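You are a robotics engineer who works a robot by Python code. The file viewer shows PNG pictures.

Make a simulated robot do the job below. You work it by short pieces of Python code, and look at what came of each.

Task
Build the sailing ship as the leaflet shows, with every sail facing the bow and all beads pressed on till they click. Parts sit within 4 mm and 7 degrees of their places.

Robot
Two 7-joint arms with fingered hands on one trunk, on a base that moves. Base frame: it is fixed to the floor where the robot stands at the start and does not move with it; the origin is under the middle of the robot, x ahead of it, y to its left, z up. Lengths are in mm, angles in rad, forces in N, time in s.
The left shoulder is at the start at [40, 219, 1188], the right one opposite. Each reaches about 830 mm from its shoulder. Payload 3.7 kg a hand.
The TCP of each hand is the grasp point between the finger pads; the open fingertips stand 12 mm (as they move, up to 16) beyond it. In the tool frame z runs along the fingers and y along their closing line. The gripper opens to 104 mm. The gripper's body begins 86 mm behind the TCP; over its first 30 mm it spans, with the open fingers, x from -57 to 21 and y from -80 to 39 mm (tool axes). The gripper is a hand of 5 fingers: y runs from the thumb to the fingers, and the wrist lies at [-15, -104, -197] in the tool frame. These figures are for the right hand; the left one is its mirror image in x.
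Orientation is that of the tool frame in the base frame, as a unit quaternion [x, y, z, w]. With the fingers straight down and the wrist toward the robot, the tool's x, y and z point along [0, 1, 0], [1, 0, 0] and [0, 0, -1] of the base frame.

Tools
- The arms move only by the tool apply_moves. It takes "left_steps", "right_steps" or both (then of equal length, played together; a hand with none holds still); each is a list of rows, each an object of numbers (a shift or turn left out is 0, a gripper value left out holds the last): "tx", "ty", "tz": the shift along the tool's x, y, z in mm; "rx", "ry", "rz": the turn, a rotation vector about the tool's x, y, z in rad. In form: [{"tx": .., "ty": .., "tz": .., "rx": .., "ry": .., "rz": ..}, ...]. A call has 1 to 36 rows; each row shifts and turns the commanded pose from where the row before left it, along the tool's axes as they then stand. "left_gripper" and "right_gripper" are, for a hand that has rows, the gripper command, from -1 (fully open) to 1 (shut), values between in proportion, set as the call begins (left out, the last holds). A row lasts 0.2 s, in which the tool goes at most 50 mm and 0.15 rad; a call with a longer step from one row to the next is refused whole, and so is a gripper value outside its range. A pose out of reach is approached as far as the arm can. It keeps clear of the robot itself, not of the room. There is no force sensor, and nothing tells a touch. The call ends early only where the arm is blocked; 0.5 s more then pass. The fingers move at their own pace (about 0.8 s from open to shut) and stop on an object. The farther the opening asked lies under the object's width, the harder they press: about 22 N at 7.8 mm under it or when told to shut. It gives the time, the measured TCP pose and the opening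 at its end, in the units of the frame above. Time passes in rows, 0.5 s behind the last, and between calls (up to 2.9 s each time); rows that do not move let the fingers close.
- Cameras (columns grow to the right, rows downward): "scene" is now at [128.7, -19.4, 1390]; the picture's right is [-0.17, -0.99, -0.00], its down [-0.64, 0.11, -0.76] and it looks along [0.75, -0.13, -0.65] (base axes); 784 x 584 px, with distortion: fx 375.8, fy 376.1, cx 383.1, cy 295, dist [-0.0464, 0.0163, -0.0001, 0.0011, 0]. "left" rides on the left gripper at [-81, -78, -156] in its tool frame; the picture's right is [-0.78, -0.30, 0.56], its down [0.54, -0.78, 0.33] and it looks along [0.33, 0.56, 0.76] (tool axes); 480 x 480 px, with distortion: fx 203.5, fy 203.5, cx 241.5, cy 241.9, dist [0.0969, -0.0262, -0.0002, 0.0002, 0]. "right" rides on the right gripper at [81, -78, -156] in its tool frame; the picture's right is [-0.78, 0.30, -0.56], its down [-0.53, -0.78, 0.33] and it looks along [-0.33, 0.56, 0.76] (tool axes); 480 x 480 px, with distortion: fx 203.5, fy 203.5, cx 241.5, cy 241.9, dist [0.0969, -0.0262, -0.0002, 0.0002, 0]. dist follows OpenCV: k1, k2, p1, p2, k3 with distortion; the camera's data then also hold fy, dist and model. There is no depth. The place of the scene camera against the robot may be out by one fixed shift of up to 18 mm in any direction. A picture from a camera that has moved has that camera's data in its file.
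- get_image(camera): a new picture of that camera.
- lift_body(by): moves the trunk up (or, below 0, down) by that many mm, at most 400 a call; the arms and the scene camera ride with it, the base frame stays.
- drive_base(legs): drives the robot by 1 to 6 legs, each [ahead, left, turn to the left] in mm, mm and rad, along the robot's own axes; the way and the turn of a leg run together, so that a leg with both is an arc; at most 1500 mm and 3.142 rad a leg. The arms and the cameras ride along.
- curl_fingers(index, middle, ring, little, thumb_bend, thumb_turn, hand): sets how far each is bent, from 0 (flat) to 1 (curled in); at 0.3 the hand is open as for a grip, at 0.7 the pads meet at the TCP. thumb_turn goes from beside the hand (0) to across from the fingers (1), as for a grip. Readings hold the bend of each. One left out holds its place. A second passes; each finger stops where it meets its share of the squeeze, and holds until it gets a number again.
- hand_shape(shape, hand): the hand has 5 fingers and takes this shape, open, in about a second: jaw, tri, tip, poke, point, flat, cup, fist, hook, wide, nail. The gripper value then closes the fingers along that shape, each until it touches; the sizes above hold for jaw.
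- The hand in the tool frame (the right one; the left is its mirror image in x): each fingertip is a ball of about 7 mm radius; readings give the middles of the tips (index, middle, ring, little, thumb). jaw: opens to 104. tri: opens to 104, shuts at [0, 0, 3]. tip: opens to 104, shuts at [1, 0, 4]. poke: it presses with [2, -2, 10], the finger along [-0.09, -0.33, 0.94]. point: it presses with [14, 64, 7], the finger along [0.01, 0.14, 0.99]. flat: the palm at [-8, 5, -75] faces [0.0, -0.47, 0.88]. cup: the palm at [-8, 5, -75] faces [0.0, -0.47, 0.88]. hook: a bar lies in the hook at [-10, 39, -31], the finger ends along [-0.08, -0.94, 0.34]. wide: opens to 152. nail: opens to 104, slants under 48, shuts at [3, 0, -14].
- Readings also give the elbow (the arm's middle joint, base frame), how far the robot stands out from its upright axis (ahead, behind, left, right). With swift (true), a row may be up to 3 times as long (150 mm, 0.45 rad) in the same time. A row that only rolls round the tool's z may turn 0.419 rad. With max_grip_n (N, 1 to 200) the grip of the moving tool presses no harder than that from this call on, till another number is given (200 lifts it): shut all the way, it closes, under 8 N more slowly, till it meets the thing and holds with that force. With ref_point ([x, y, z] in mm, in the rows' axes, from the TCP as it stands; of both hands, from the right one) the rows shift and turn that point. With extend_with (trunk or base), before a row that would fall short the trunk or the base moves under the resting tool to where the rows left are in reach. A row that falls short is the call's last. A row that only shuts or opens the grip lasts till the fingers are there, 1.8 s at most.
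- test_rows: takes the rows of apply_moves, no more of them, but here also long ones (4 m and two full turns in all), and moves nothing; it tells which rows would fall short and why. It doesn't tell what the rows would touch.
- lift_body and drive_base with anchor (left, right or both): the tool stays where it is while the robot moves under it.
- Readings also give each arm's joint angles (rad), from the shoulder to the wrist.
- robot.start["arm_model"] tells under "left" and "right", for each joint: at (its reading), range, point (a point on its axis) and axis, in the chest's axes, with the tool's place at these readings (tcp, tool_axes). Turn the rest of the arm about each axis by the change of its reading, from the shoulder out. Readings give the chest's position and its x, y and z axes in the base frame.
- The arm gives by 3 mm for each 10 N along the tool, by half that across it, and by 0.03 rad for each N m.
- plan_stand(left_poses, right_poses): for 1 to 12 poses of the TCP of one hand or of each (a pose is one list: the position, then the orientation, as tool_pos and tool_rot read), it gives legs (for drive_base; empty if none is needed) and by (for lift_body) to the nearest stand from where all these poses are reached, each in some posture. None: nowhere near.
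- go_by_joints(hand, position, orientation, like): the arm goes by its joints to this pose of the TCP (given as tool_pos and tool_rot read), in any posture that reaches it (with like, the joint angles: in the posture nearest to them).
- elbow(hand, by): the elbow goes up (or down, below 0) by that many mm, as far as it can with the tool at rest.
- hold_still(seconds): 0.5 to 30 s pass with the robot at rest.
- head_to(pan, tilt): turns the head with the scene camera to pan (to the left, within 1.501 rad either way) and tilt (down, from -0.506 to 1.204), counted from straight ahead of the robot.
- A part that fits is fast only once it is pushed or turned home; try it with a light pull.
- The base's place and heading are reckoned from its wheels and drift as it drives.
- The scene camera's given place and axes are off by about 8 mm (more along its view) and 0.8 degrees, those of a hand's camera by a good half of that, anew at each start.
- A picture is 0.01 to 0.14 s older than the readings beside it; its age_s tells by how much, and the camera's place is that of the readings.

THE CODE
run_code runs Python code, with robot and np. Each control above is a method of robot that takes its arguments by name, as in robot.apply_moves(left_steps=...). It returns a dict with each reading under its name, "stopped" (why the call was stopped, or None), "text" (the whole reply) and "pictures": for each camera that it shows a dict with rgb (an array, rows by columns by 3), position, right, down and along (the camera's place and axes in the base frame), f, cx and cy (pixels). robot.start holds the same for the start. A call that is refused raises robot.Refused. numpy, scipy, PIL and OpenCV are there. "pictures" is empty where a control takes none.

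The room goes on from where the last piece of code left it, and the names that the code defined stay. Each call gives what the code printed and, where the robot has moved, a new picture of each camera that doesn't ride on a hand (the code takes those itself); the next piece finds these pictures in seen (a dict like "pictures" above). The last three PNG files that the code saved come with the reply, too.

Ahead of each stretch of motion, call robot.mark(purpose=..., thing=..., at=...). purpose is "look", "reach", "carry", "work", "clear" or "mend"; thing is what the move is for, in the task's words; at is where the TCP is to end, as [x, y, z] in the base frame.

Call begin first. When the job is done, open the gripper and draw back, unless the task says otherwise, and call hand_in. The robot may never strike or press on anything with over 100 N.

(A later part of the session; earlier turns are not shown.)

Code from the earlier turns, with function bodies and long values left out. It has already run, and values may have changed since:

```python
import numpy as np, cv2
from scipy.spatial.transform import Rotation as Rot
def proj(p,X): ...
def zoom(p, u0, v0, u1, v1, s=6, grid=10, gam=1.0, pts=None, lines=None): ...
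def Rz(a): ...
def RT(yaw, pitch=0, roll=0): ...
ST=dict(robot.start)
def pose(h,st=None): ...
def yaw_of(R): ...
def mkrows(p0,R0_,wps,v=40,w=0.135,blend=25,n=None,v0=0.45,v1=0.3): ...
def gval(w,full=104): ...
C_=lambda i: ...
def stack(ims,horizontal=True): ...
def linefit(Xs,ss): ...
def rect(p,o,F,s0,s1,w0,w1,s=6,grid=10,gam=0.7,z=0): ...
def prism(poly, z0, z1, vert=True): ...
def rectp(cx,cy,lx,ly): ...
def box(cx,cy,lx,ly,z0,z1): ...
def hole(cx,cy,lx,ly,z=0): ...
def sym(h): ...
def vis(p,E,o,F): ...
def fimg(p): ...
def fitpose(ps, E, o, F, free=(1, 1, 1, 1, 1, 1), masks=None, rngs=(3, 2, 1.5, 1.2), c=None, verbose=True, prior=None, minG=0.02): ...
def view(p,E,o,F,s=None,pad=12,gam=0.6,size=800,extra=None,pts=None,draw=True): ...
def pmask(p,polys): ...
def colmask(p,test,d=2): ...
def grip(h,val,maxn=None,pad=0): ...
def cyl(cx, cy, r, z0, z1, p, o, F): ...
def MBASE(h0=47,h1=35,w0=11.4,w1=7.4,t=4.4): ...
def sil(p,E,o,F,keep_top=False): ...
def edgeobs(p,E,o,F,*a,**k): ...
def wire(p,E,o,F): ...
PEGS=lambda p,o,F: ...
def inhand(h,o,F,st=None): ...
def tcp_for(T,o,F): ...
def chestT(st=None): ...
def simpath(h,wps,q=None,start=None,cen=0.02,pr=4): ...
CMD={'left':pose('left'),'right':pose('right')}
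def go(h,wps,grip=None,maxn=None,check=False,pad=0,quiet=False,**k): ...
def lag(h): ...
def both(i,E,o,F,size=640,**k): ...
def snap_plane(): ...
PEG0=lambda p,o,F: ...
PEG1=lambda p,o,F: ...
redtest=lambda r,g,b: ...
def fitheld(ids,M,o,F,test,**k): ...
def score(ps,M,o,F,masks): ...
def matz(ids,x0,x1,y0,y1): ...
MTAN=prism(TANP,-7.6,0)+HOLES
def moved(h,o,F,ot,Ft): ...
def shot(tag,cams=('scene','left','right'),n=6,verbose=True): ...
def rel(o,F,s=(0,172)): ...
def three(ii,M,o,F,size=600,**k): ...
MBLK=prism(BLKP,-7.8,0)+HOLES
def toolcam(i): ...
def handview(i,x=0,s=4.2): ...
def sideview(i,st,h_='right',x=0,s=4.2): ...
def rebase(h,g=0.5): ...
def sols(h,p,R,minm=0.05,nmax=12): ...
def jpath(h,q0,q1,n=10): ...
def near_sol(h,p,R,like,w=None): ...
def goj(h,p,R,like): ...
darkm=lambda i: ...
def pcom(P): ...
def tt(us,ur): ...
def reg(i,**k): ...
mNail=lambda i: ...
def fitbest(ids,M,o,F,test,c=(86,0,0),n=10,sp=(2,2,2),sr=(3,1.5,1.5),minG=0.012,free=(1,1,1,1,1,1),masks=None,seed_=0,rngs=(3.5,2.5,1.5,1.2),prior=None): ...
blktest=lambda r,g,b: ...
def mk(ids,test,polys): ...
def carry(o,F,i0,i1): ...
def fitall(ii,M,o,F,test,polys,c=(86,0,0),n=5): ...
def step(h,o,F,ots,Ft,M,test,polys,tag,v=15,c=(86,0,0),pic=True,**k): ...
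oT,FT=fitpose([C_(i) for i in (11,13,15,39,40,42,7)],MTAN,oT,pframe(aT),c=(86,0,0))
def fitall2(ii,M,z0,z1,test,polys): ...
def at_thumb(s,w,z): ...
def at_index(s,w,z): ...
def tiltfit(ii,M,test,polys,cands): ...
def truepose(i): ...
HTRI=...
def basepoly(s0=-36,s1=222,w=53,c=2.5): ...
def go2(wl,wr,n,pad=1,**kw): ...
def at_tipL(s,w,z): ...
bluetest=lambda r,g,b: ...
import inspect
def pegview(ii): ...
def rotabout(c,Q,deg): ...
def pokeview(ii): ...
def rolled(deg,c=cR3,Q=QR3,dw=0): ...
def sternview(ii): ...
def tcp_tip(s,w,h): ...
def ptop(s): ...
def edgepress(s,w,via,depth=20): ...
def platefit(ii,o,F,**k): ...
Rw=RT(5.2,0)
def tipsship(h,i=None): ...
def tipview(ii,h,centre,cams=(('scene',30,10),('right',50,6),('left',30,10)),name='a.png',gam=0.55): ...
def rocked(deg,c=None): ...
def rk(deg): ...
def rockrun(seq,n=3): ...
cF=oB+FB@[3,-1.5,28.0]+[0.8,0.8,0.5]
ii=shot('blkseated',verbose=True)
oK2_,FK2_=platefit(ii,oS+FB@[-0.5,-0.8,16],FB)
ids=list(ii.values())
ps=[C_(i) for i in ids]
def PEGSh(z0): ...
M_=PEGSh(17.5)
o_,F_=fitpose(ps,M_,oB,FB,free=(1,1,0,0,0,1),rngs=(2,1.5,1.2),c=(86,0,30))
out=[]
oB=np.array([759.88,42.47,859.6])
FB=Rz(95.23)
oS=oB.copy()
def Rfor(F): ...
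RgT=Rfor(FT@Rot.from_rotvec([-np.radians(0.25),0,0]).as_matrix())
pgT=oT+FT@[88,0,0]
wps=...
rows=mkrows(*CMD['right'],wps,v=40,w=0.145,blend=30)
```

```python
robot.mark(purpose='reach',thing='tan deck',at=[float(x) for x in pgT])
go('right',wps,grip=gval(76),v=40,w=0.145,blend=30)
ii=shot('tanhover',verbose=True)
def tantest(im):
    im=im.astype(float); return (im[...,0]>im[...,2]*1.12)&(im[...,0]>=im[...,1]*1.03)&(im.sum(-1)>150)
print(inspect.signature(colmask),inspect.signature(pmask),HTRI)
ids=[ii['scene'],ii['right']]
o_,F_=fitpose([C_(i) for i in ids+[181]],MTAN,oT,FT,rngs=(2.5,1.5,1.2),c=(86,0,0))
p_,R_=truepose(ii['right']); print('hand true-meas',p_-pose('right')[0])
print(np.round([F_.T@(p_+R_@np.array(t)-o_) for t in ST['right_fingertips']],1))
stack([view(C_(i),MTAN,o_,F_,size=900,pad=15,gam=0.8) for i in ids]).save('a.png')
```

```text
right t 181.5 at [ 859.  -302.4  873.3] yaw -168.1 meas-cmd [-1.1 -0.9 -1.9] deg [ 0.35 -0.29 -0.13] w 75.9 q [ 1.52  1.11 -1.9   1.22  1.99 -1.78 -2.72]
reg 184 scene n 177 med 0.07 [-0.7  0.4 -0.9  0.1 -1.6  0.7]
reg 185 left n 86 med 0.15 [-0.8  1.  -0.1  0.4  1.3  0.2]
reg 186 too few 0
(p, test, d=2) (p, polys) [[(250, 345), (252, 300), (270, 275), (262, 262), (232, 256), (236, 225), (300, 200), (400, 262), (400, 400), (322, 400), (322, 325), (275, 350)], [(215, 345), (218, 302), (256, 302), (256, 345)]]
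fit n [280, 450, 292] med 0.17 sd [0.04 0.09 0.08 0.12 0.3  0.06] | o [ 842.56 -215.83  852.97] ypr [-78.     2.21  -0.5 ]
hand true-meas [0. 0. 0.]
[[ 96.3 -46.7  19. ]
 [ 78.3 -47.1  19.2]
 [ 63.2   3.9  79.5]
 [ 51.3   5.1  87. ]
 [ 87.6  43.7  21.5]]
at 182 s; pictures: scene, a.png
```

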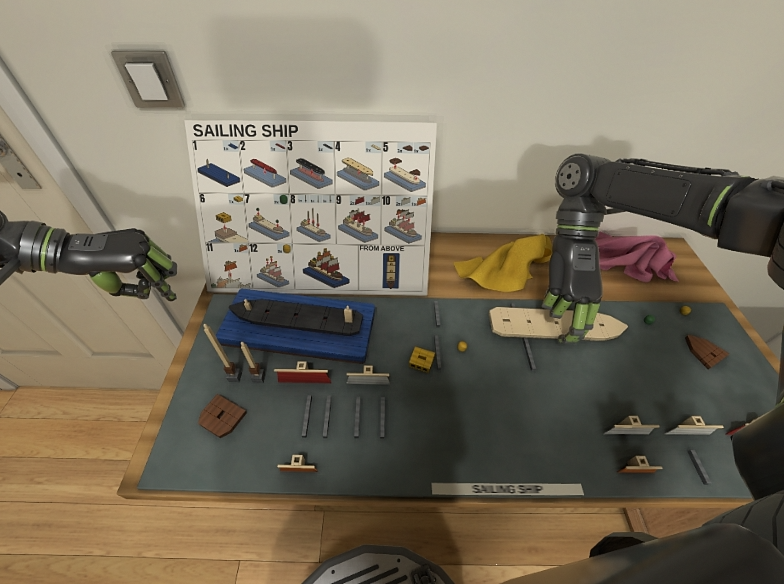

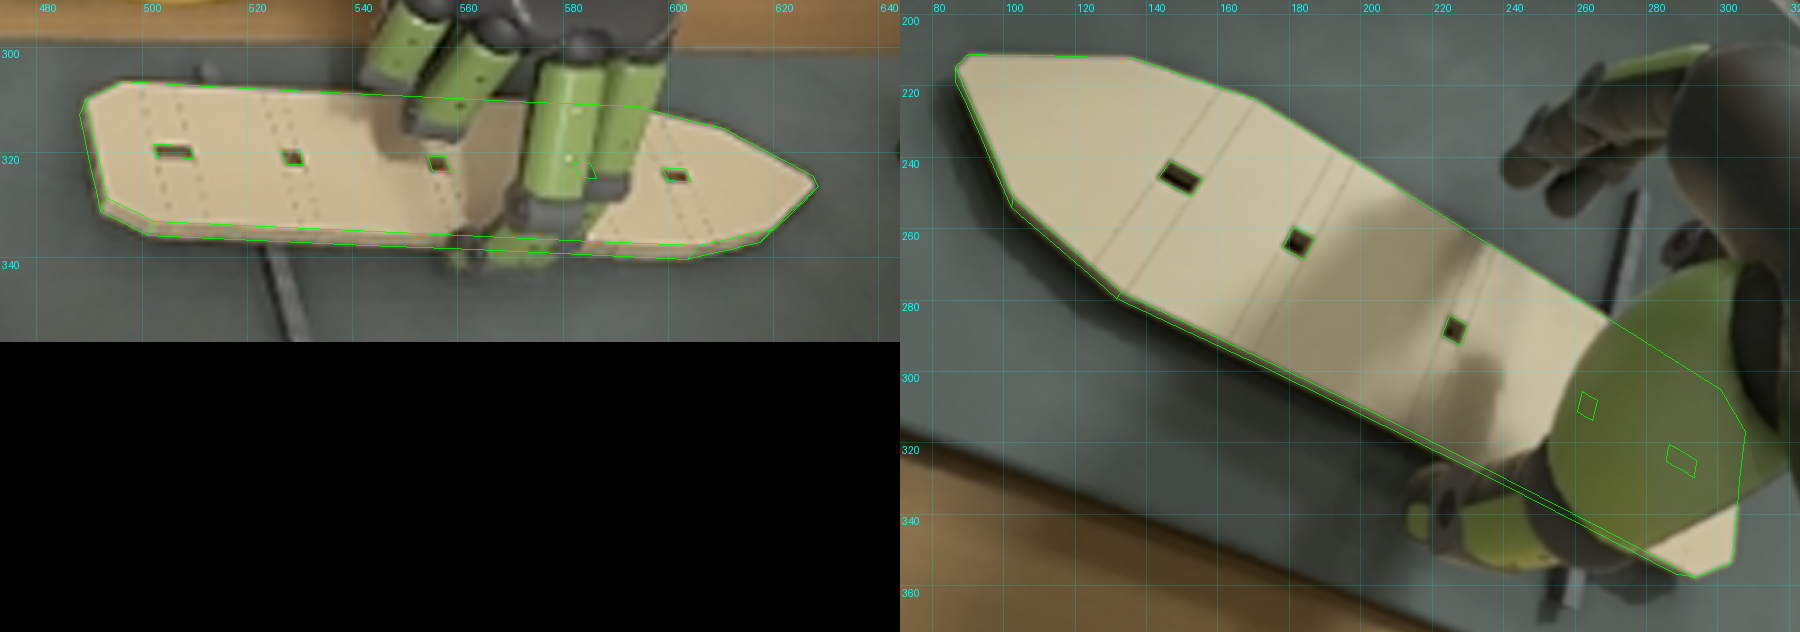

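```python
oT,FT=o_,F_
c,Q=CMD['right']; p_,R_=pose('right')
cg=c+FT@[0.5,1.5,0]; cg[2]=c[2]+(851.0-p_[2])
go('right',[(cg,Q)],v=12,blend=1)
grip('right',gval(50),maxn=14,pad=1)
robot.mark(purpose='carry',thing='tan deck',at=[float(x) for x in oB+FB@[88,0,25]])
go('right',[(cg+[0,0,35],Q)],v=14,blend=1)
ii=shot('tanlift',cams=('scene','right'),verbose=True); print(ST['right_fingertips'])
ids=list(ii.values())
o_,F_=fitbest(ids,MTAN,oT+[0,0,35],FT,None,n=8,sp=(1,1,1.5),sr=(2,1.5,.5))
p_,R_=truepose(ii['right'])
print(np.round([F_.T@(p_+R_@np.array(t)-o_) for t in ST['right_fingertips']],1)); print(np.round(Rot.from_matrix(Rfor(F_).T@R_).as_rotvec(degrees=True),2))
stack([view(C_(i),MTAN,o_,F_,size=900,pad=15,gam=0.8) for i in ids]).save('a.png')
```

```text
right t 182.6 at [ 860.  -301.5  851.1] yaw -168.0 meas-cmd [-1.7  0.2 -1.8] deg [ 0.12 -0.4  -0.05] w 75.9 q [ 1.46  1.08 -1.89  1.17  1.99 -1.74 -2.75]
right [ 860.1 -301.3  851.2] yaw -168.0 z-axis [-0.005  0.045 -0.999] w 52.3 q [ 1.47  1.08 -1.89  1.18  1.99 -1.74 -2.75] elbow [729.0, -423.6, 1162.6]
t 183.9 stopped None chest [295.2, -121.5, 1186.9]
[[8.2, 32.8, 4.2], [-9.1, 33.5, 4.5], [-24.6, -6.8, -61.8], [-35.5, -8.4, -66.6], [-0.1, -34.1, 2.9]]
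right t 185.3 at [ 860.8 -300.6  886.4] yaw -168.0 meas-cmd [-0.9  1.1 -1.5] deg [ 0.26 -0.22 -0.04] w 52.5 q [ 1.57  1.11 -1.92  1.22  2.   -1.8  -2.72]
reg 187 scene n 177 med 0.07 [-0.7  0.5 -0.8  0.2 -1.6  0.6]
reg 188 too few 0
[[10.3, 33.1, 4.2], [-9.1, 33.5, 4.5], [-25.0, -5.7, -66.3], [-36.3, -6.7, -70.8], [-0.4, -35.1, 3.0]]
scores [525, 523, 522, 521, 521, 519, 519, 518]
fit n [303, 485] med 0.20 sd [0.05 0.1  0.1  0.13 0.32 0.07] | o [ 842.97 -214.27  888.86] ypr [-78.11   1.68   0.17]
[[ 98.5 -33.4  -4.3]
 [ 79.1 -33.9  -4.3]
 [ 64.2   5.2  66.8]
 [ 53.    6.2  71.5]
 [ 87.7  34.8  -2.8]]
[ 0.1  -0.9  -0.13]
at 185 s; pictures: scene, a.png
```

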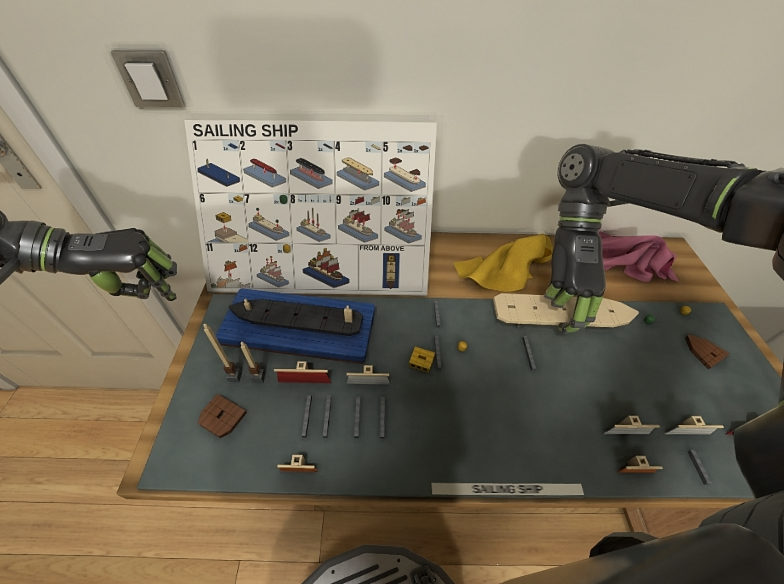

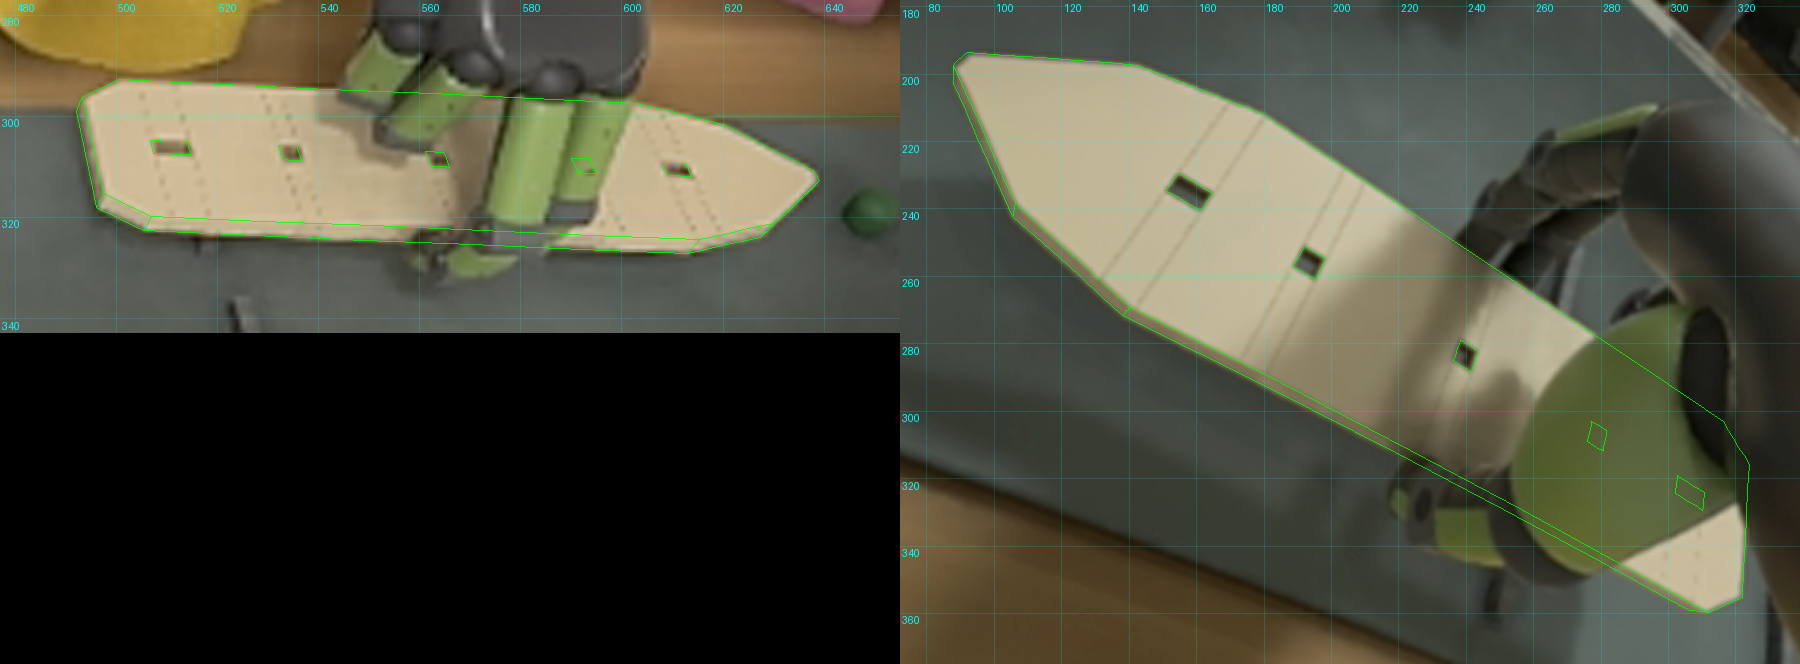

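```python
oH,FH=o_,F_
fin=moved('right',oH,FH,oS+[0,0,67],FB)
wps=[(np.array([858,-290,925.]),RT(183,0)),(np.array([850,-215,955.]),RT(130,0)),(np.array([822,-120,962.]),RT(70,0)),(np.array([775,40,960.]),RT(22,0)),(fin[0]+[0,0,22],fin[1]),fin]
rows=mkrows(*CMD['right'],wps,v=38,w=0.135,blend=25); print(len(rows))
go('right',wps,v=38,w=0.135,blend=25,check=True,pad=1)
ii=shot('tanover',verbose=True)
ids=list(ii.values())
def heldfit(ii,M,o,F,c=(86,0,0),test=None,sp=(1.2,1.2,1.2),sr=(1.5,.7,.7),n=8,pic=True,size=640,gam=0.8,s=(0,172),ids=None):
    ids=ids or list(ii.values()); ms=None if test is None else mk(ids,test,{})
    o,F=fitbest(ids,M,o,F,None,masks=ms,n=n,sp=sp,sr=sr,c=c); rel(o,F,s)
    if pic: stack([view(C_(i),M,o,F,size=size,pad=18,gam=gam) for i in ids]).save('a.png')
    return o,F
oH,FH=heldfit(ii,MTAN,oS+[0,0,67],FB)
```

```text
27
right t 191.9 at [750.3 129.4 928. ] yaw 5.6 meas-cmd [-1.1 -2.1 -0.2] deg [-0.04 -0.04  0.2 ] w 52.3 q [ 1.6   0.25 -1.8   1.66  0.96 -1.58  1.95]
reg 189 scene n 88 med 0.08 [-0.3  0.  -0.7  0.8 -0.8  1. ]
reg 190 left n 67 med 0.15 [-0.4  0.8  0.4  0.6 -0.2  0.3]
reg 191 right n 93 med 0.14 [ 1.  -0.7 -1.  -2.1  0.3 -1.4]
scores [807, 806, 806, 805, 804, 802, 796, 392]
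fit n [330, 219, 472] med 0.17 sd [0.05 0.07 0.08 0.1  0.23 0.06] | o [759.28  42.76 927.65] ypr [95.32  1.63 -1.24]
in ship frame:  [array([ 0.34,  0.57, 68.05]), array([172.27,   0.84,  63.15])] ypr [ 0.09  1.63 -1.24]
at 192 s; pictures: scene, a.png
```

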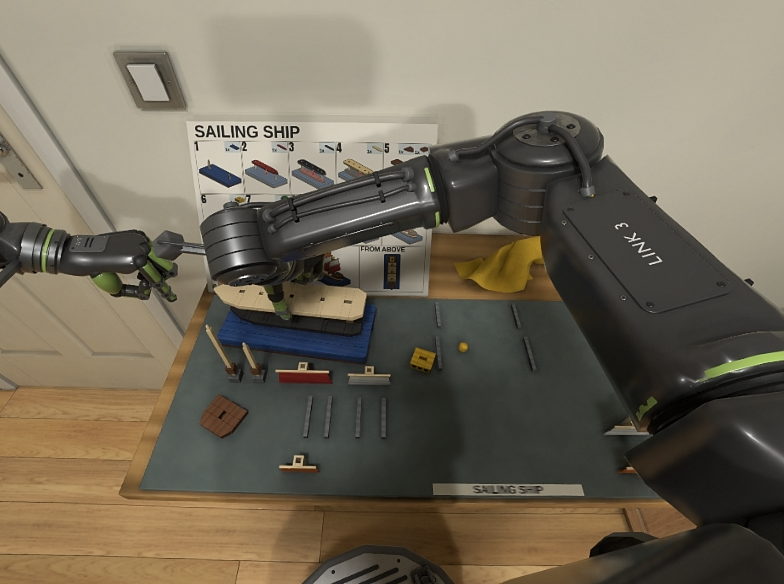

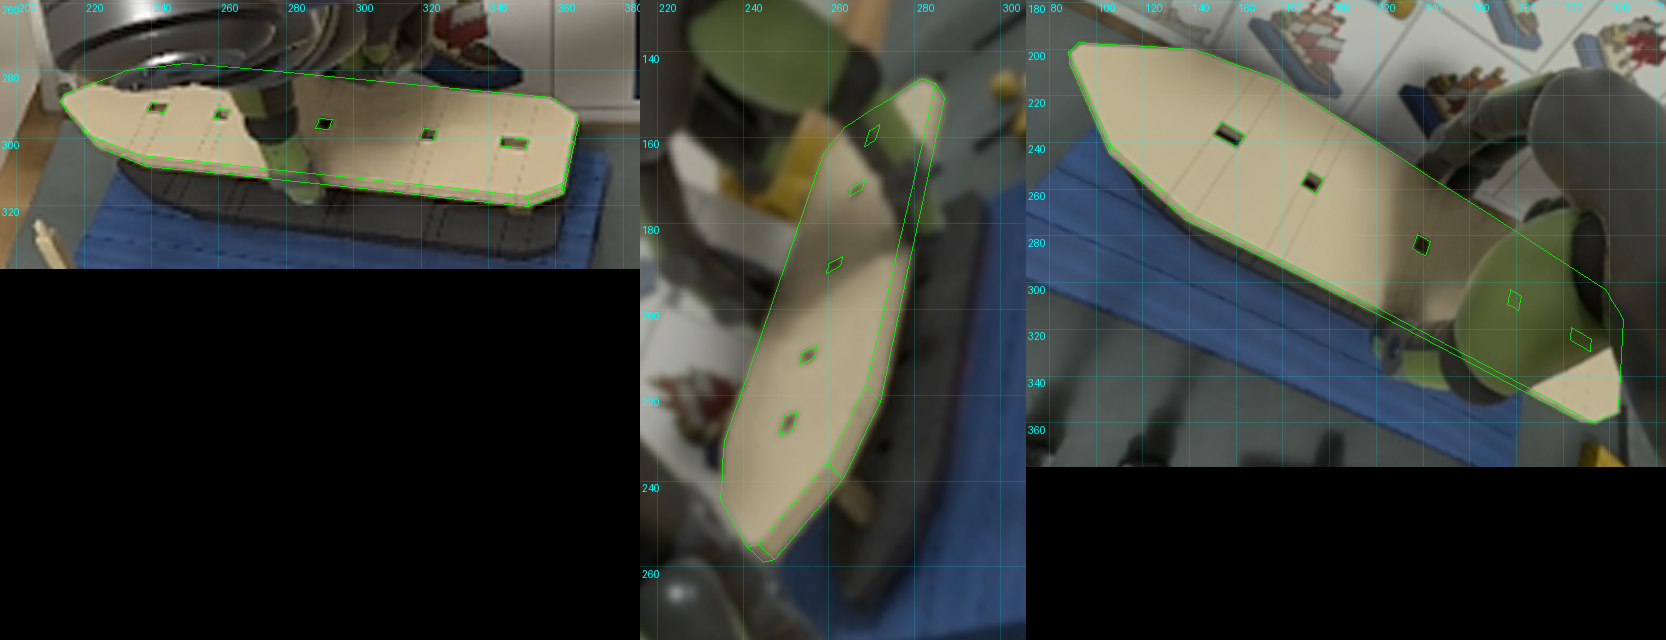

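```python
def stepto(h,M,o,F,ots,Ft,tag,v=10,c=(86,0,0),cams=('scene','left','right'),test=None,**k):
    go(h,[moved(h,o,F,ot,Ft) for ot in ots],v=v,blend=1,pad=1)
    ii=shot(tag,cams=cams,verbose=False); o,F=heldfit(ii,M,np.array(ots[-1]),Ft,c=c,test=test,**k)
    return o,F,ii
oH,FH,ii=stepto('right',MTAN,oH,FH,[oS+[0,0,64],oS+[0,0,56]],FB,'tanpre')
```

```text
right t 192.9 at [751.  130.5 917.8] yaw 5.5 meas-cmd [-1.2 -0.7 -0.9] deg [ 0.1  -0.13  0.22] w 52.3 q [ 1.59  0.27 -1.82  1.66  0.96 -1.53  1.97]
scores [800, 799, 798, 798, 797, 797, 794, 791]
fit n [332, 210, 476] med 0.17 sd [0.05 0.07 0.08 0.1  0.23 0.06] | o [759.77  42.39 914.8 ] ypr [95.37 -0.19 -0.19]
in ship frame:  [array([-0.07,  0.11, 55.2 ]), array([171.93,   0.53,  55.78])] ypr [ 0.14 -0.19 -0.19]
at 193 s; pictures: scene, a.png
```

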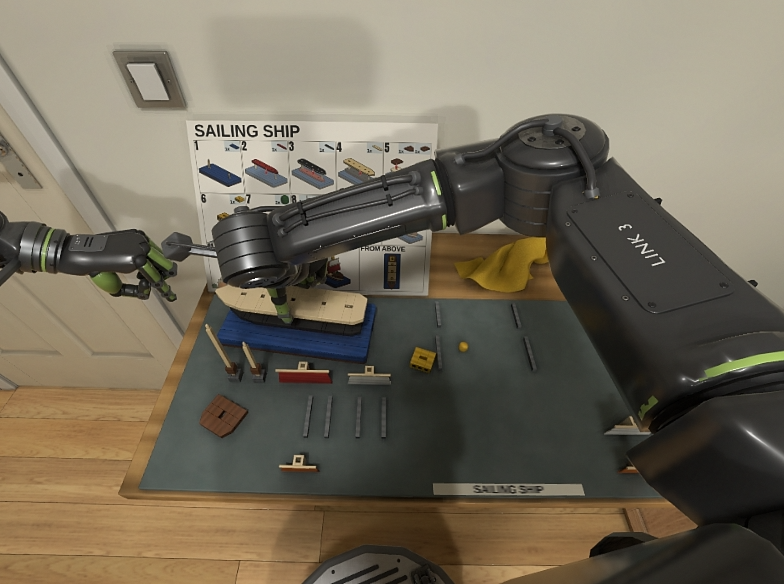

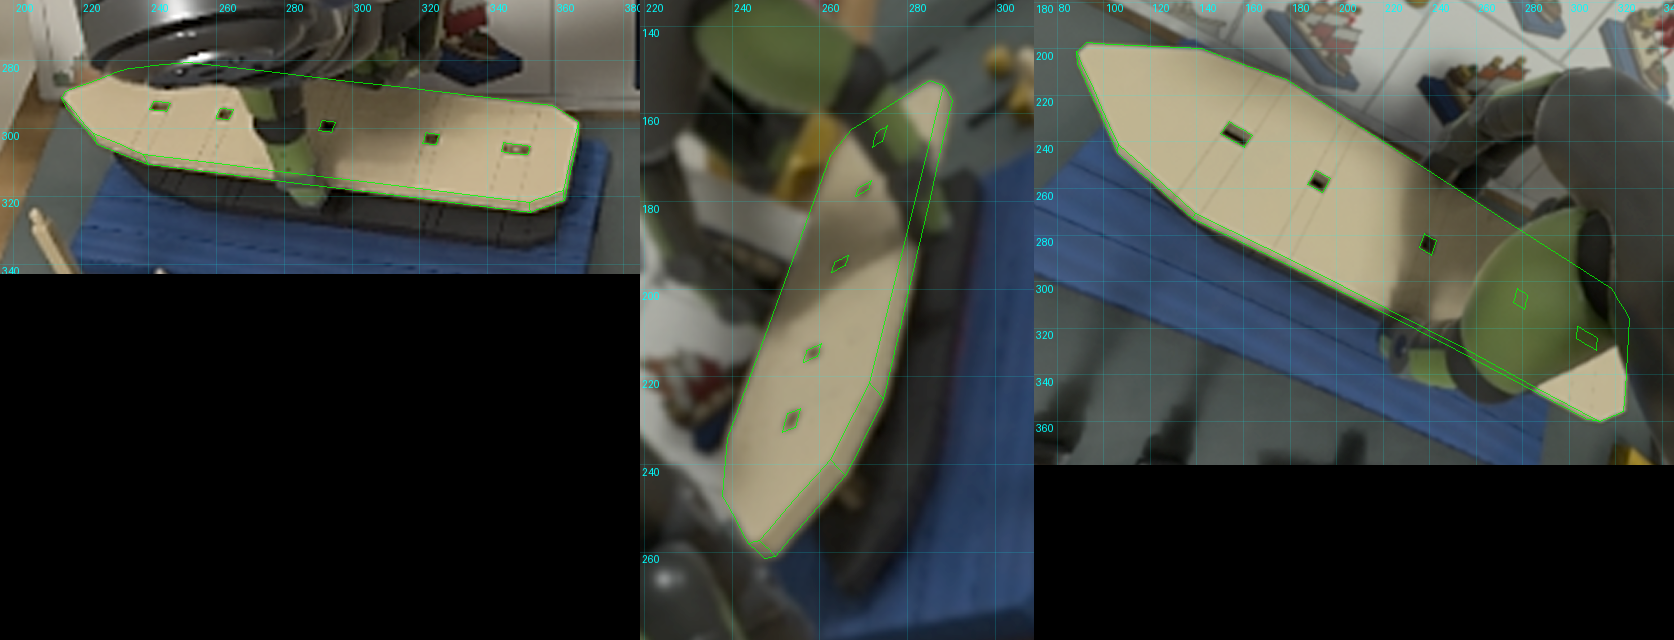

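```python
oH,FH,ii=stepto('right',MTAN,oH,FH,[oS+[0,0,49]],FB,'tan49',v=5)
```

```text
right t 193.7 at [751.5 132.  912.4] yaw 5.0 meas-cmd [-1.1  0.7  0.2] deg [ 0.3  -0.3  -0.12] w 52.3 q [ 1.58  0.26 -1.82  1.65  0.95 -1.53  1.98]
scores [782, 782, 781, 780, 779, 775, 774, 773]
fit n [322, 222, 471] med 0.18 sd [0.05 0.08 0.09 0.11 0.25 0.07] | o [759.34  43.76 912.03] ypr [94.92  1.37 -0.21]
in ship frame:  [array([ 1.33,  0.42, 52.43]), array([173.28,  -0.51,  48.32])] ypr [-0.31  1.37 -0.21]
at 194 s; pictures: scene, a.png
```

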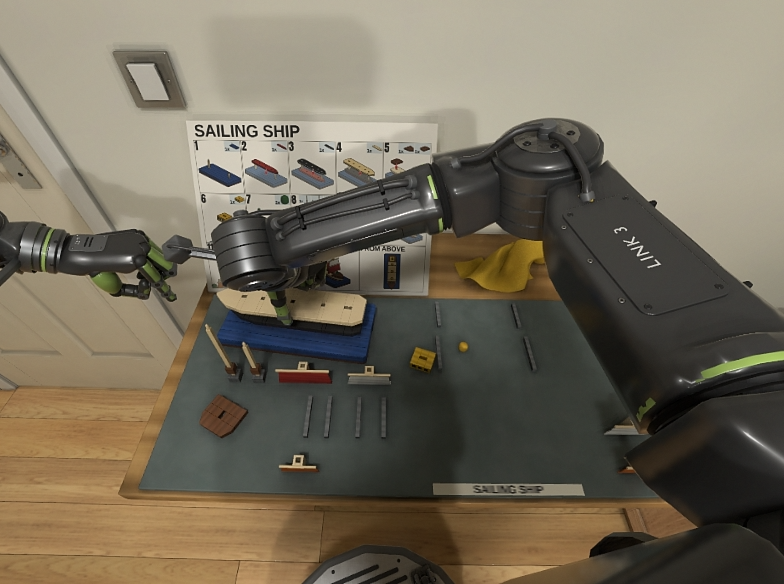

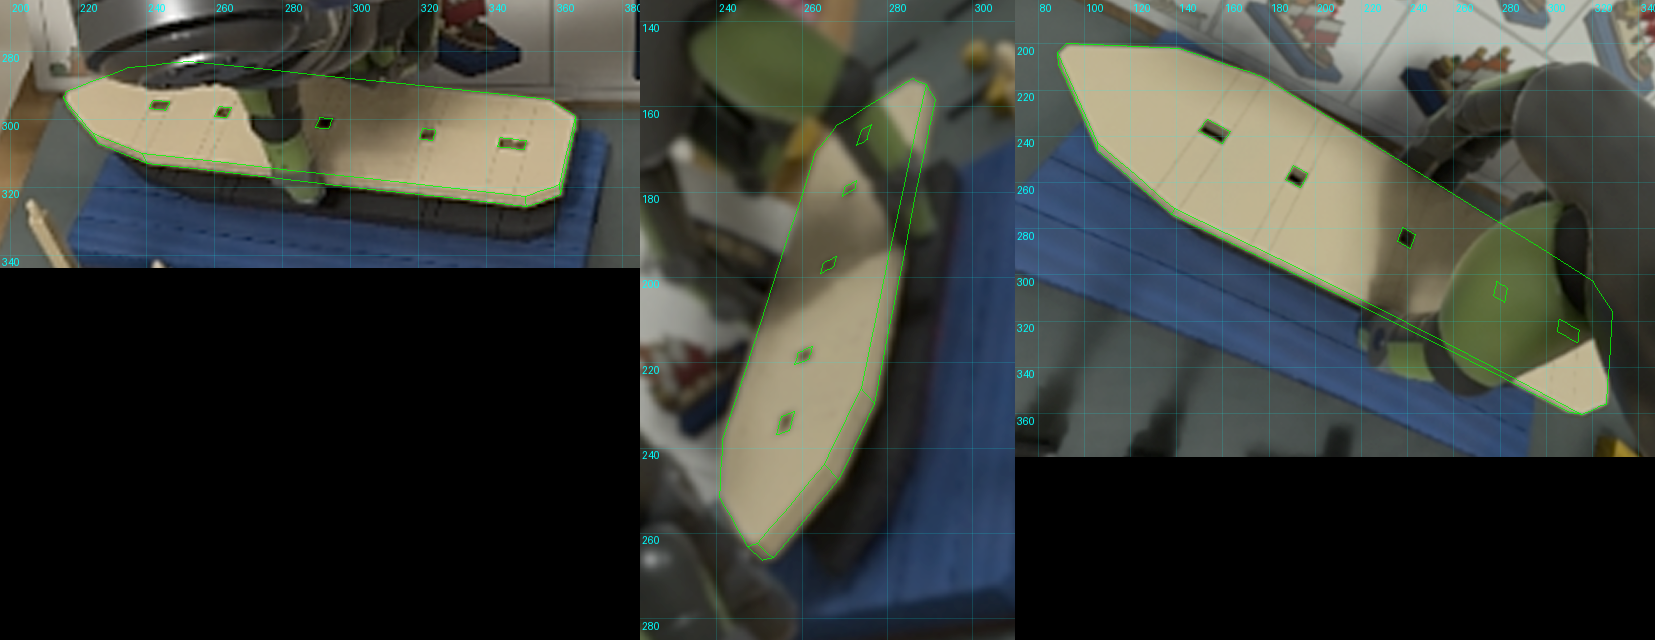

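```python
def nudge(h,d,yaw=0,about=None,n=1,pad=1,Fr=None):
    c,Q=CMD[h]; Fr=FB if Fr is None else Fr; about=c if about is None else about; D=Rz(yaw)
    return go(h,[(about+D@(c-about)+Fr@np.array(d,float),D@Q)],n=n,v0=1,v1=1,blend=1,pad=pad)
nudge('right',[-1.4,-0.1,0],yaw=0.25)
ii=shot('tan49b',verbose=False); oH,FH=heldfit(ii,MTAN,oH+FB@[-1.3,0,-1.5],FB@Rot.from_rotvec([0,0.012,0]).as_matrix())
```

```text
right t 194.2 at [751.  129.6 912.2] yaw 5.5 meas-cmd [-1.8 -0.3 -0. ] deg [ 0.22 -0.22  0.11] w 52.3 q [ 1.58  0.27 -1.82  1.66  0.95 -1.53  1.97]
scores [788, 784, 784, 784, 783, 783, 780, 778]
fit n [318, 223, 469] med 0.18 sd [0.05 0.08 0.09 0.11 0.24 0.06] | o [759.86  42.21 910.77] ypr [95.32  0.78 -0.26]
in ship frame:  [array([-2.600e-01,  4.000e-02,  5.117e+01]), array([171.72,   0.3 ,  48.82])] ypr [ 0.09  0.78 -0.26]
at 194 s; pictures: scene, a.png
```

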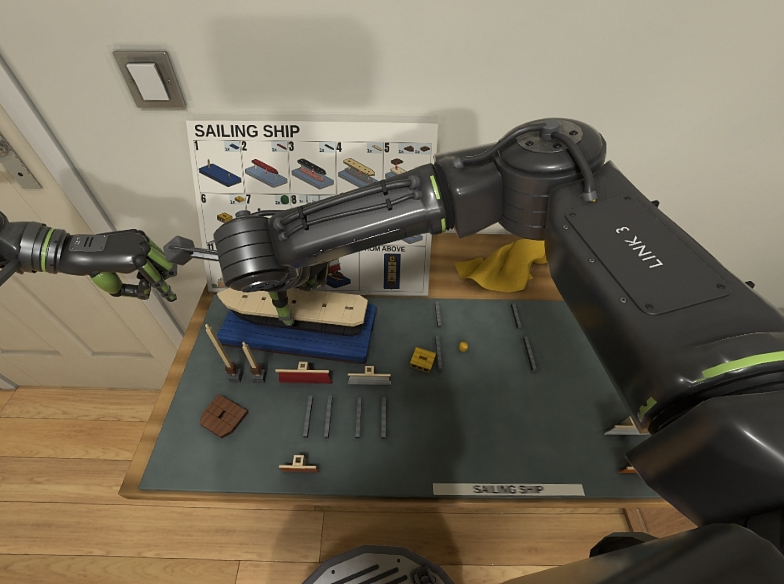

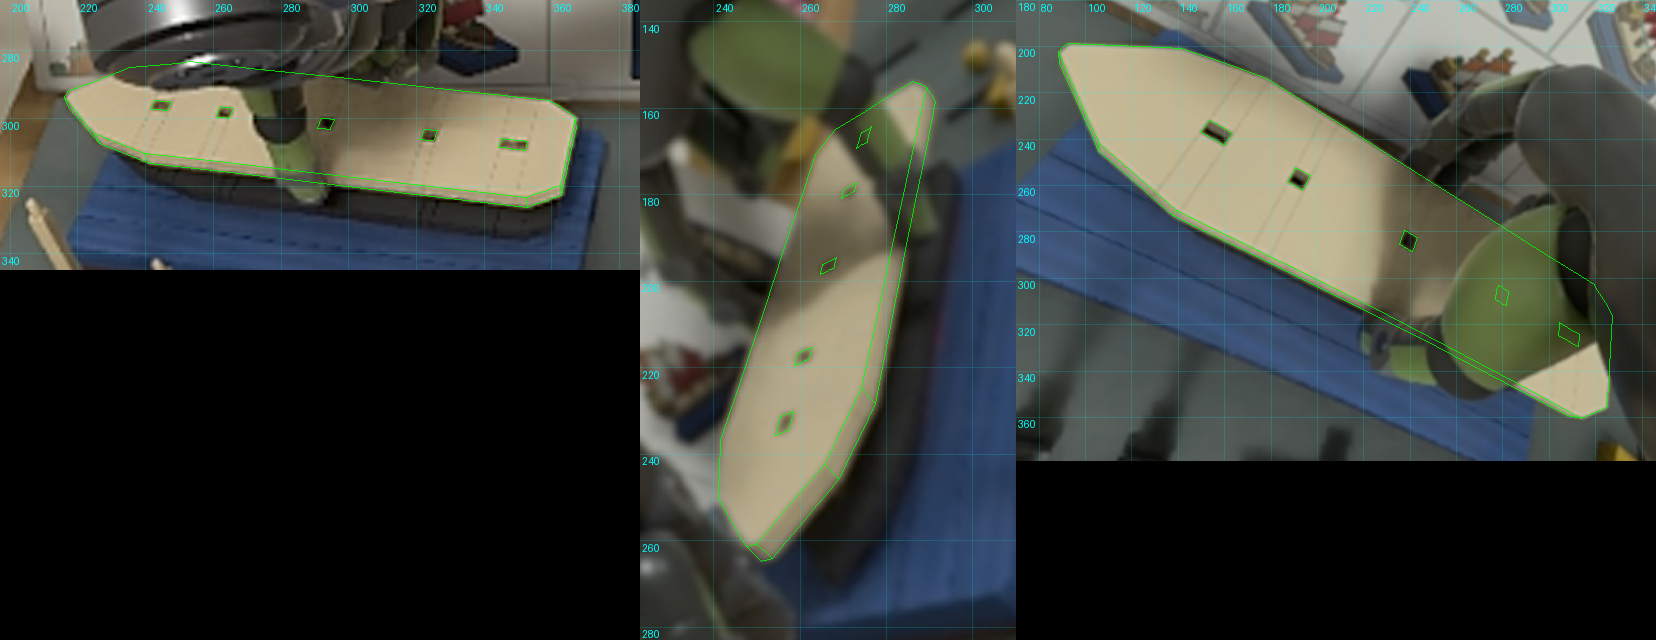

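```python
def pitchF(deg): return FB@Rot.from_rotvec([0,np.radians(deg),0]).as_matrix()
oH,FH,ii=stepto('right',MTAN,oH,FH,[oS+FB@[-0.2,0,43]],pitchF(-0.5),'tan43',v=5)
```

```text
right t 195.1 at [753.1 130.  904.5] yaw 5.4 meas-cmd [ 0.1  0.1 -1.5] deg [-0.23 -0.4   0.1 ] w 52.8 q [ 1.56  0.28 -1.83  1.66  0.93 -1.51  1.98]
scores [754, 751, 750, 749, 748, 748, 746, 746]
fit n [313, 211, 467] med 0.18 sd [0.05 0.08 0.09 0.12 0.25 0.07] | o [760.45  42.49 906.46] ypr [ 9.539e+01  2.340e+00 -6.000e-02]
in ship frame:  [array([-3.000e-02, -5.700e-01,  4.686e+01]), array([ 1.7182e+02, -1.0000e-01,  3.9820e+01])] ypr [ 0.16  2.34 -0.06]
at 195 s; pictures: scene, a.png
```

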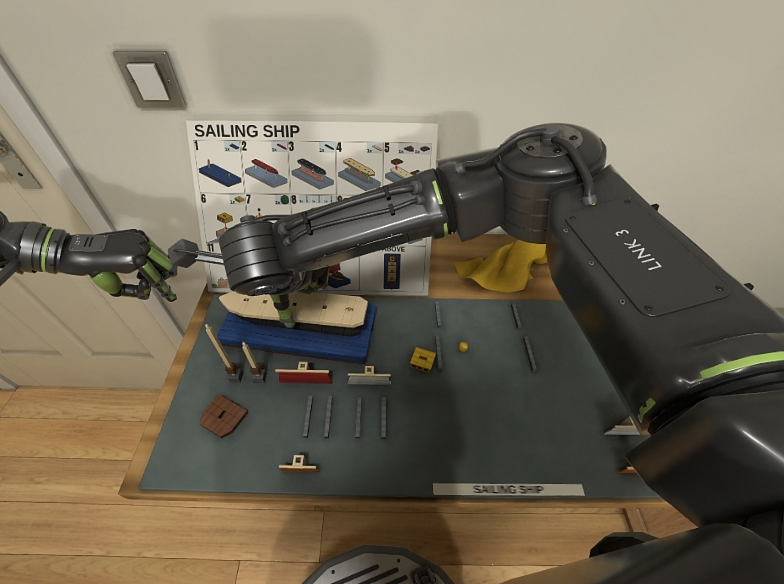

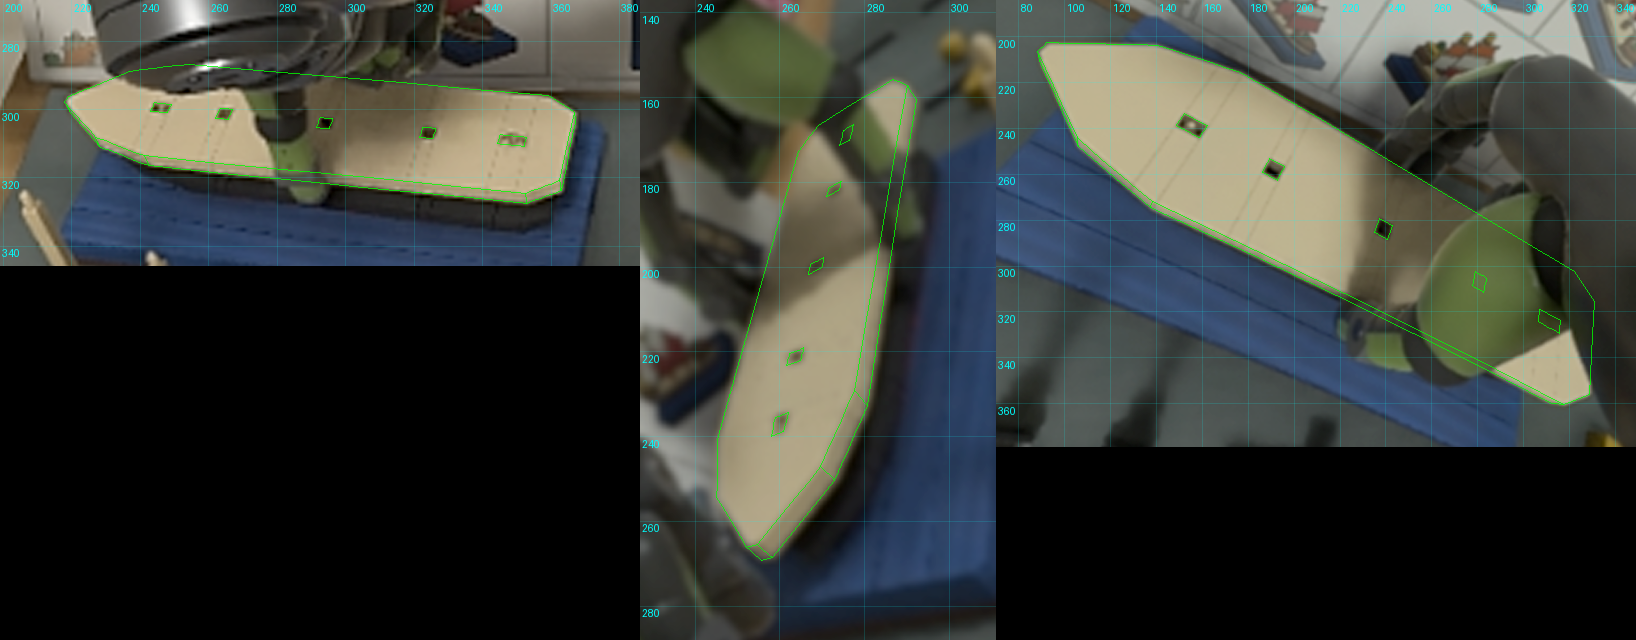

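```python
c,Q=CMD['right']; piv=oH+FH@[172,0,-4]
D=Rot.from_rotvec(-FB[:,1]*np.radians(2.6)).as_matrix()
c2=piv+D@(c-piv)+FB@[0,1.6,0.3]
print(c2-c)
go('right',[(c+FB@[0,1.6,0],Q),(c2,D@Q)],n=3,blend=0.5,pad=1)
ii=shot('tan40',verbose=False); oH,FH=heldfit(ii,MTAN,oS+[0,0,41],pitchF(0.4),sp=(.5,.5,2),sr=(.5,1,.3),n=10)
```

```text
[-1.55742647 -0.53818141 -3.51905319]
Traceback (most recent call last):
  File "code125", line 5, in <module>
    go('right',[(c+FB@[0,1.6,0],Q),(c2,D@Q)],n=3,blend=0.5,pad=1)
    ~~^^^^^^^^^^^^^^^^^^^^^^^^^^^^^^^^^^^^^^^^^^^^^^^^^^^^^^^^^^^
  File "code33", line 4, in go
    rows=mkrows(*CMD[h],wps,**k)+[{'tz':0.0}]*pad
         ~~~~~~^^^^^^^^^^^^^^^^^
TypeError: slice indices must be integers or None or have an __index__ method
at 195 s; pictures: none, as the robot has not moved
```

```python
go('right',[(c+FB@[0,1.6,0],Q),(c2,D@Q)],n=3,blend=1,pad=1)
ii=shot('tan40',verbose=False); oH,FH=heldfit(ii,MTAN,oS+[0,0,41],pitchF(0.4),sp=(.5,.5,2),sr=(.5,1,.3),n=10)
```

```text
right t 196.0 at [749.9 129.9 902.1] yaw 5.2 meas-cmd [-1.5  0.5 -0.4] deg [-0.01 -0.09 -0.17] w 52.5 q [ 1.55  0.31 -1.82  1.7   0.9  -1.48  2.02]
scores [762, 761, 761, 760, 758, 757, 756, 756, 755, 752]
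fit n [320, 213, 472] med 0.18 sd [0.05 0.08 0.1  0.12 0.26 0.06] | o [760.03  42.26 902.93] ypr [95.32  1.49  0.45]
in ship frame:  [array([-0.23, -0.13, 43.33]), array([1.7171e+02, 1.4000e-01, 3.8840e+01])] ypr [0.09 1.49 0.45]
at 196 s; pictures: scene, a.png
```

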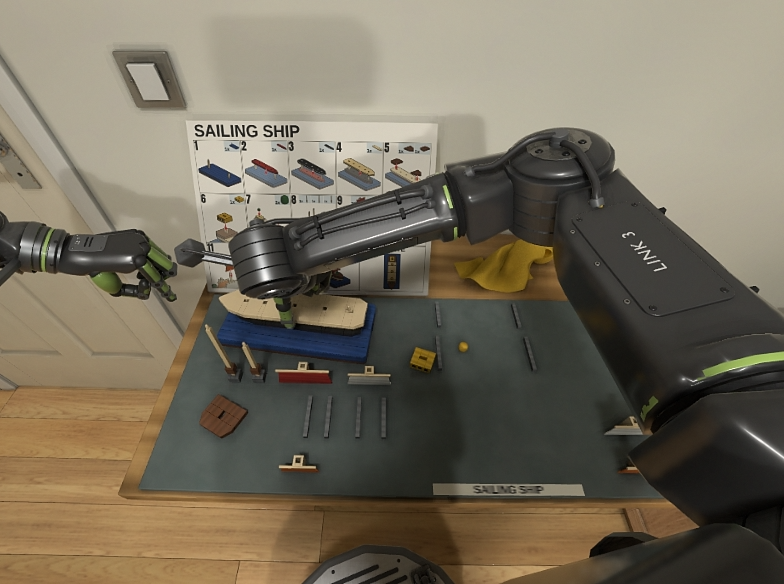

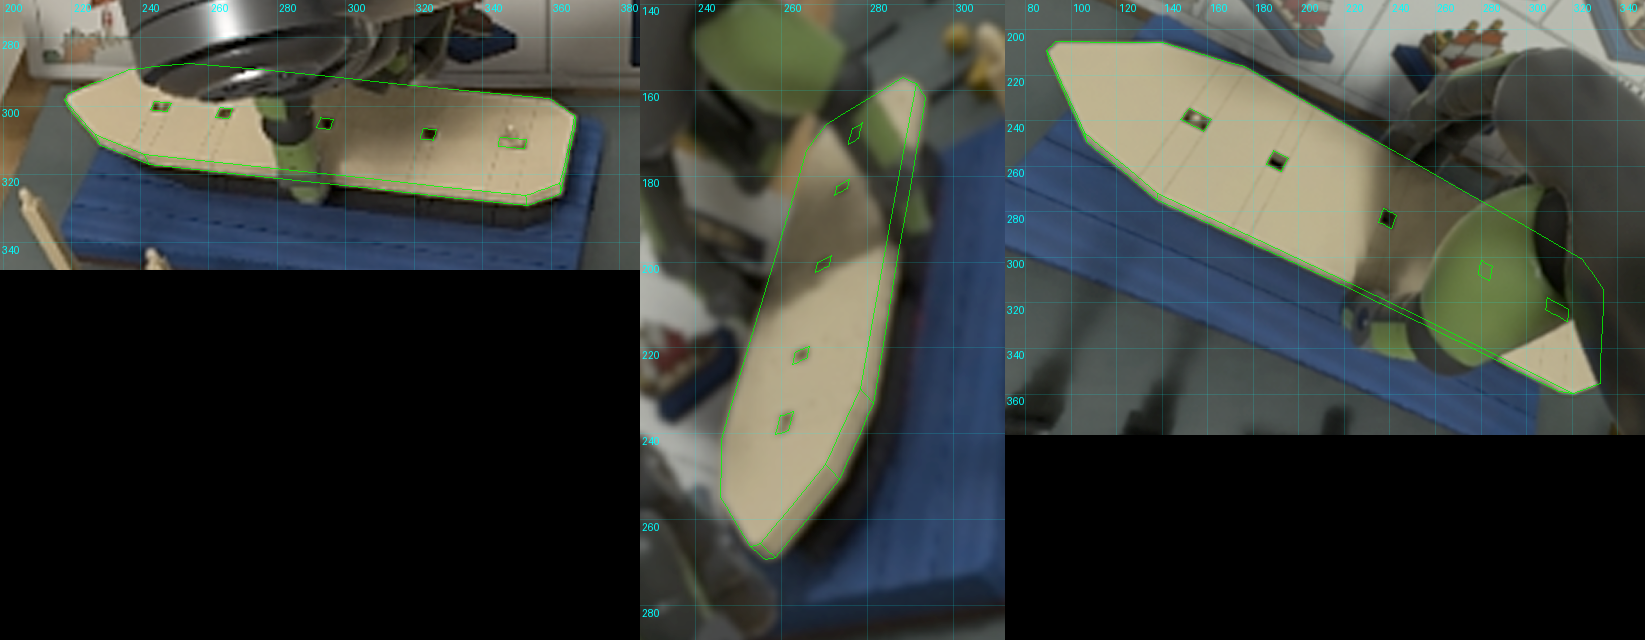

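```python
grip('right',gval(74),pad=1)
ii=shot('tandrop',verbose=False)
def gridfit(ii,M,zs0,zs1,test=None,**k):
    ids=list(ii.values()); ps=[C_(i) for i in ids]; ms=None if test is None else mk(ids,test,{}); rs=[]
    for z0 in zs0:
        for z1 in zs1:
            F0=pitchF(np.degrees(np.arctan((z0-z1)/172))); rs.append((score(ps,M,oS+[0,0,z0],F0,ms)[0],z0,z1,F0))
    t,z0,z1,F0=max(rs,key=lambda r:r[0]); print(z0,z1)
    return heldfit(ii,M,oS+[0,0,z0],F0,test=test,sp=(.4,.4,1),sr=(1,.3,.3),n=4,**k)
oH,FH=gridfit(ii,MTAN,(24,28,32,36,40,44),(24,28,32,36))
```

```text
right [749.2 129.4 902.7] yaw 5.5 z-axis [-0.033  0.079 -0.996] w 74.4 q [ 1.55  0.31 -1.82  1.7   0.9  -1.48  2.02] elbow [747.8, -180.3, 1176.9]
t 197.5 stopped None chest [294.7, -119.7, 1187.6]
[[8.5, 43.3, 4.0], [-8.7, 44.0, 3.9], [-24.5, -7.7, -55.7], [-35.7, -8.9, -61.9], [0.5, -44.9, 2.6]]
Traceback (most recent call last):
  File "code127", line 10, in <module>
    oH,FH=gridfit(ii,MTAN,(24,28,32,36,40,44),(24,28,32,36))
          ~~~~~~~^^^^^^^^^^^^^^^^^^^^^^^^^^^^^^^^^^^^^^^^^^^
  File "code127", line 7, in gridfit
    F0=pitchF(np.degrees(np.arctan((z0-z1)/172))); rs.append((score(ps,M,oS+[0,0,z0],F0,ms)[0],z0,z1,F0))
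                                                              ~~~~~^^^^^^^^^^^^^^^^^^^^^^^^
  File "code36", line 8, in score
    for p,m in zip(ps,masks):
               ~~~^^^^^^^^^^
TypeError: 'NoneType' object is not iterable
at 198 s; pictures: scene
```

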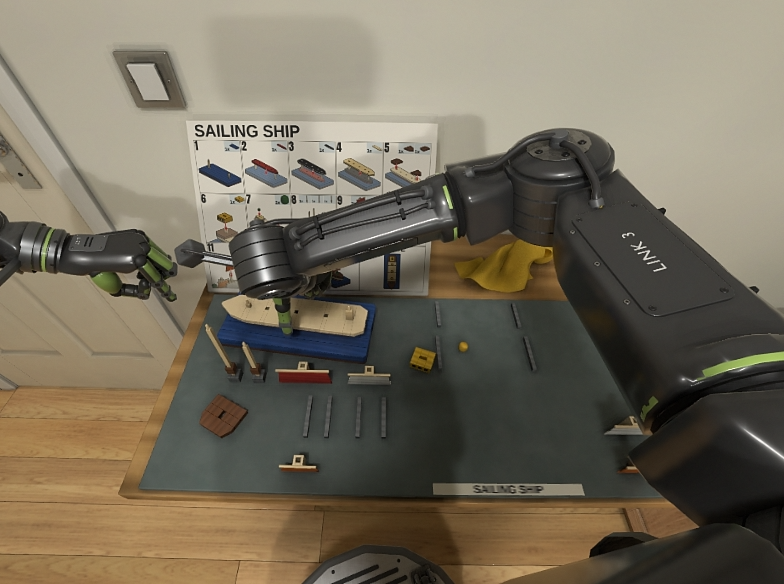

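```python
oH,FH=heldfit(ii,MTAN,oS+[0,0,24],FB,sp=(.4,.4,1),sr=(1,.3,.3),n=4)
```

```text
scores [774, 772, 772, 771]
fit n [318, 217, 455] med 0.17 sd [0.05 0.09 0.09 0.11 0.28 0.07] | o [760.02  42.3  883.74] ypr [95.19  0.19 -1.08]
in ship frame:  [array([-0.19, -0.13, 24.14]), array([171.81,  -0.26,  23.56])] ypr [-0.04  0.19 -1.08]
at 198 s; pictures: a.png
```

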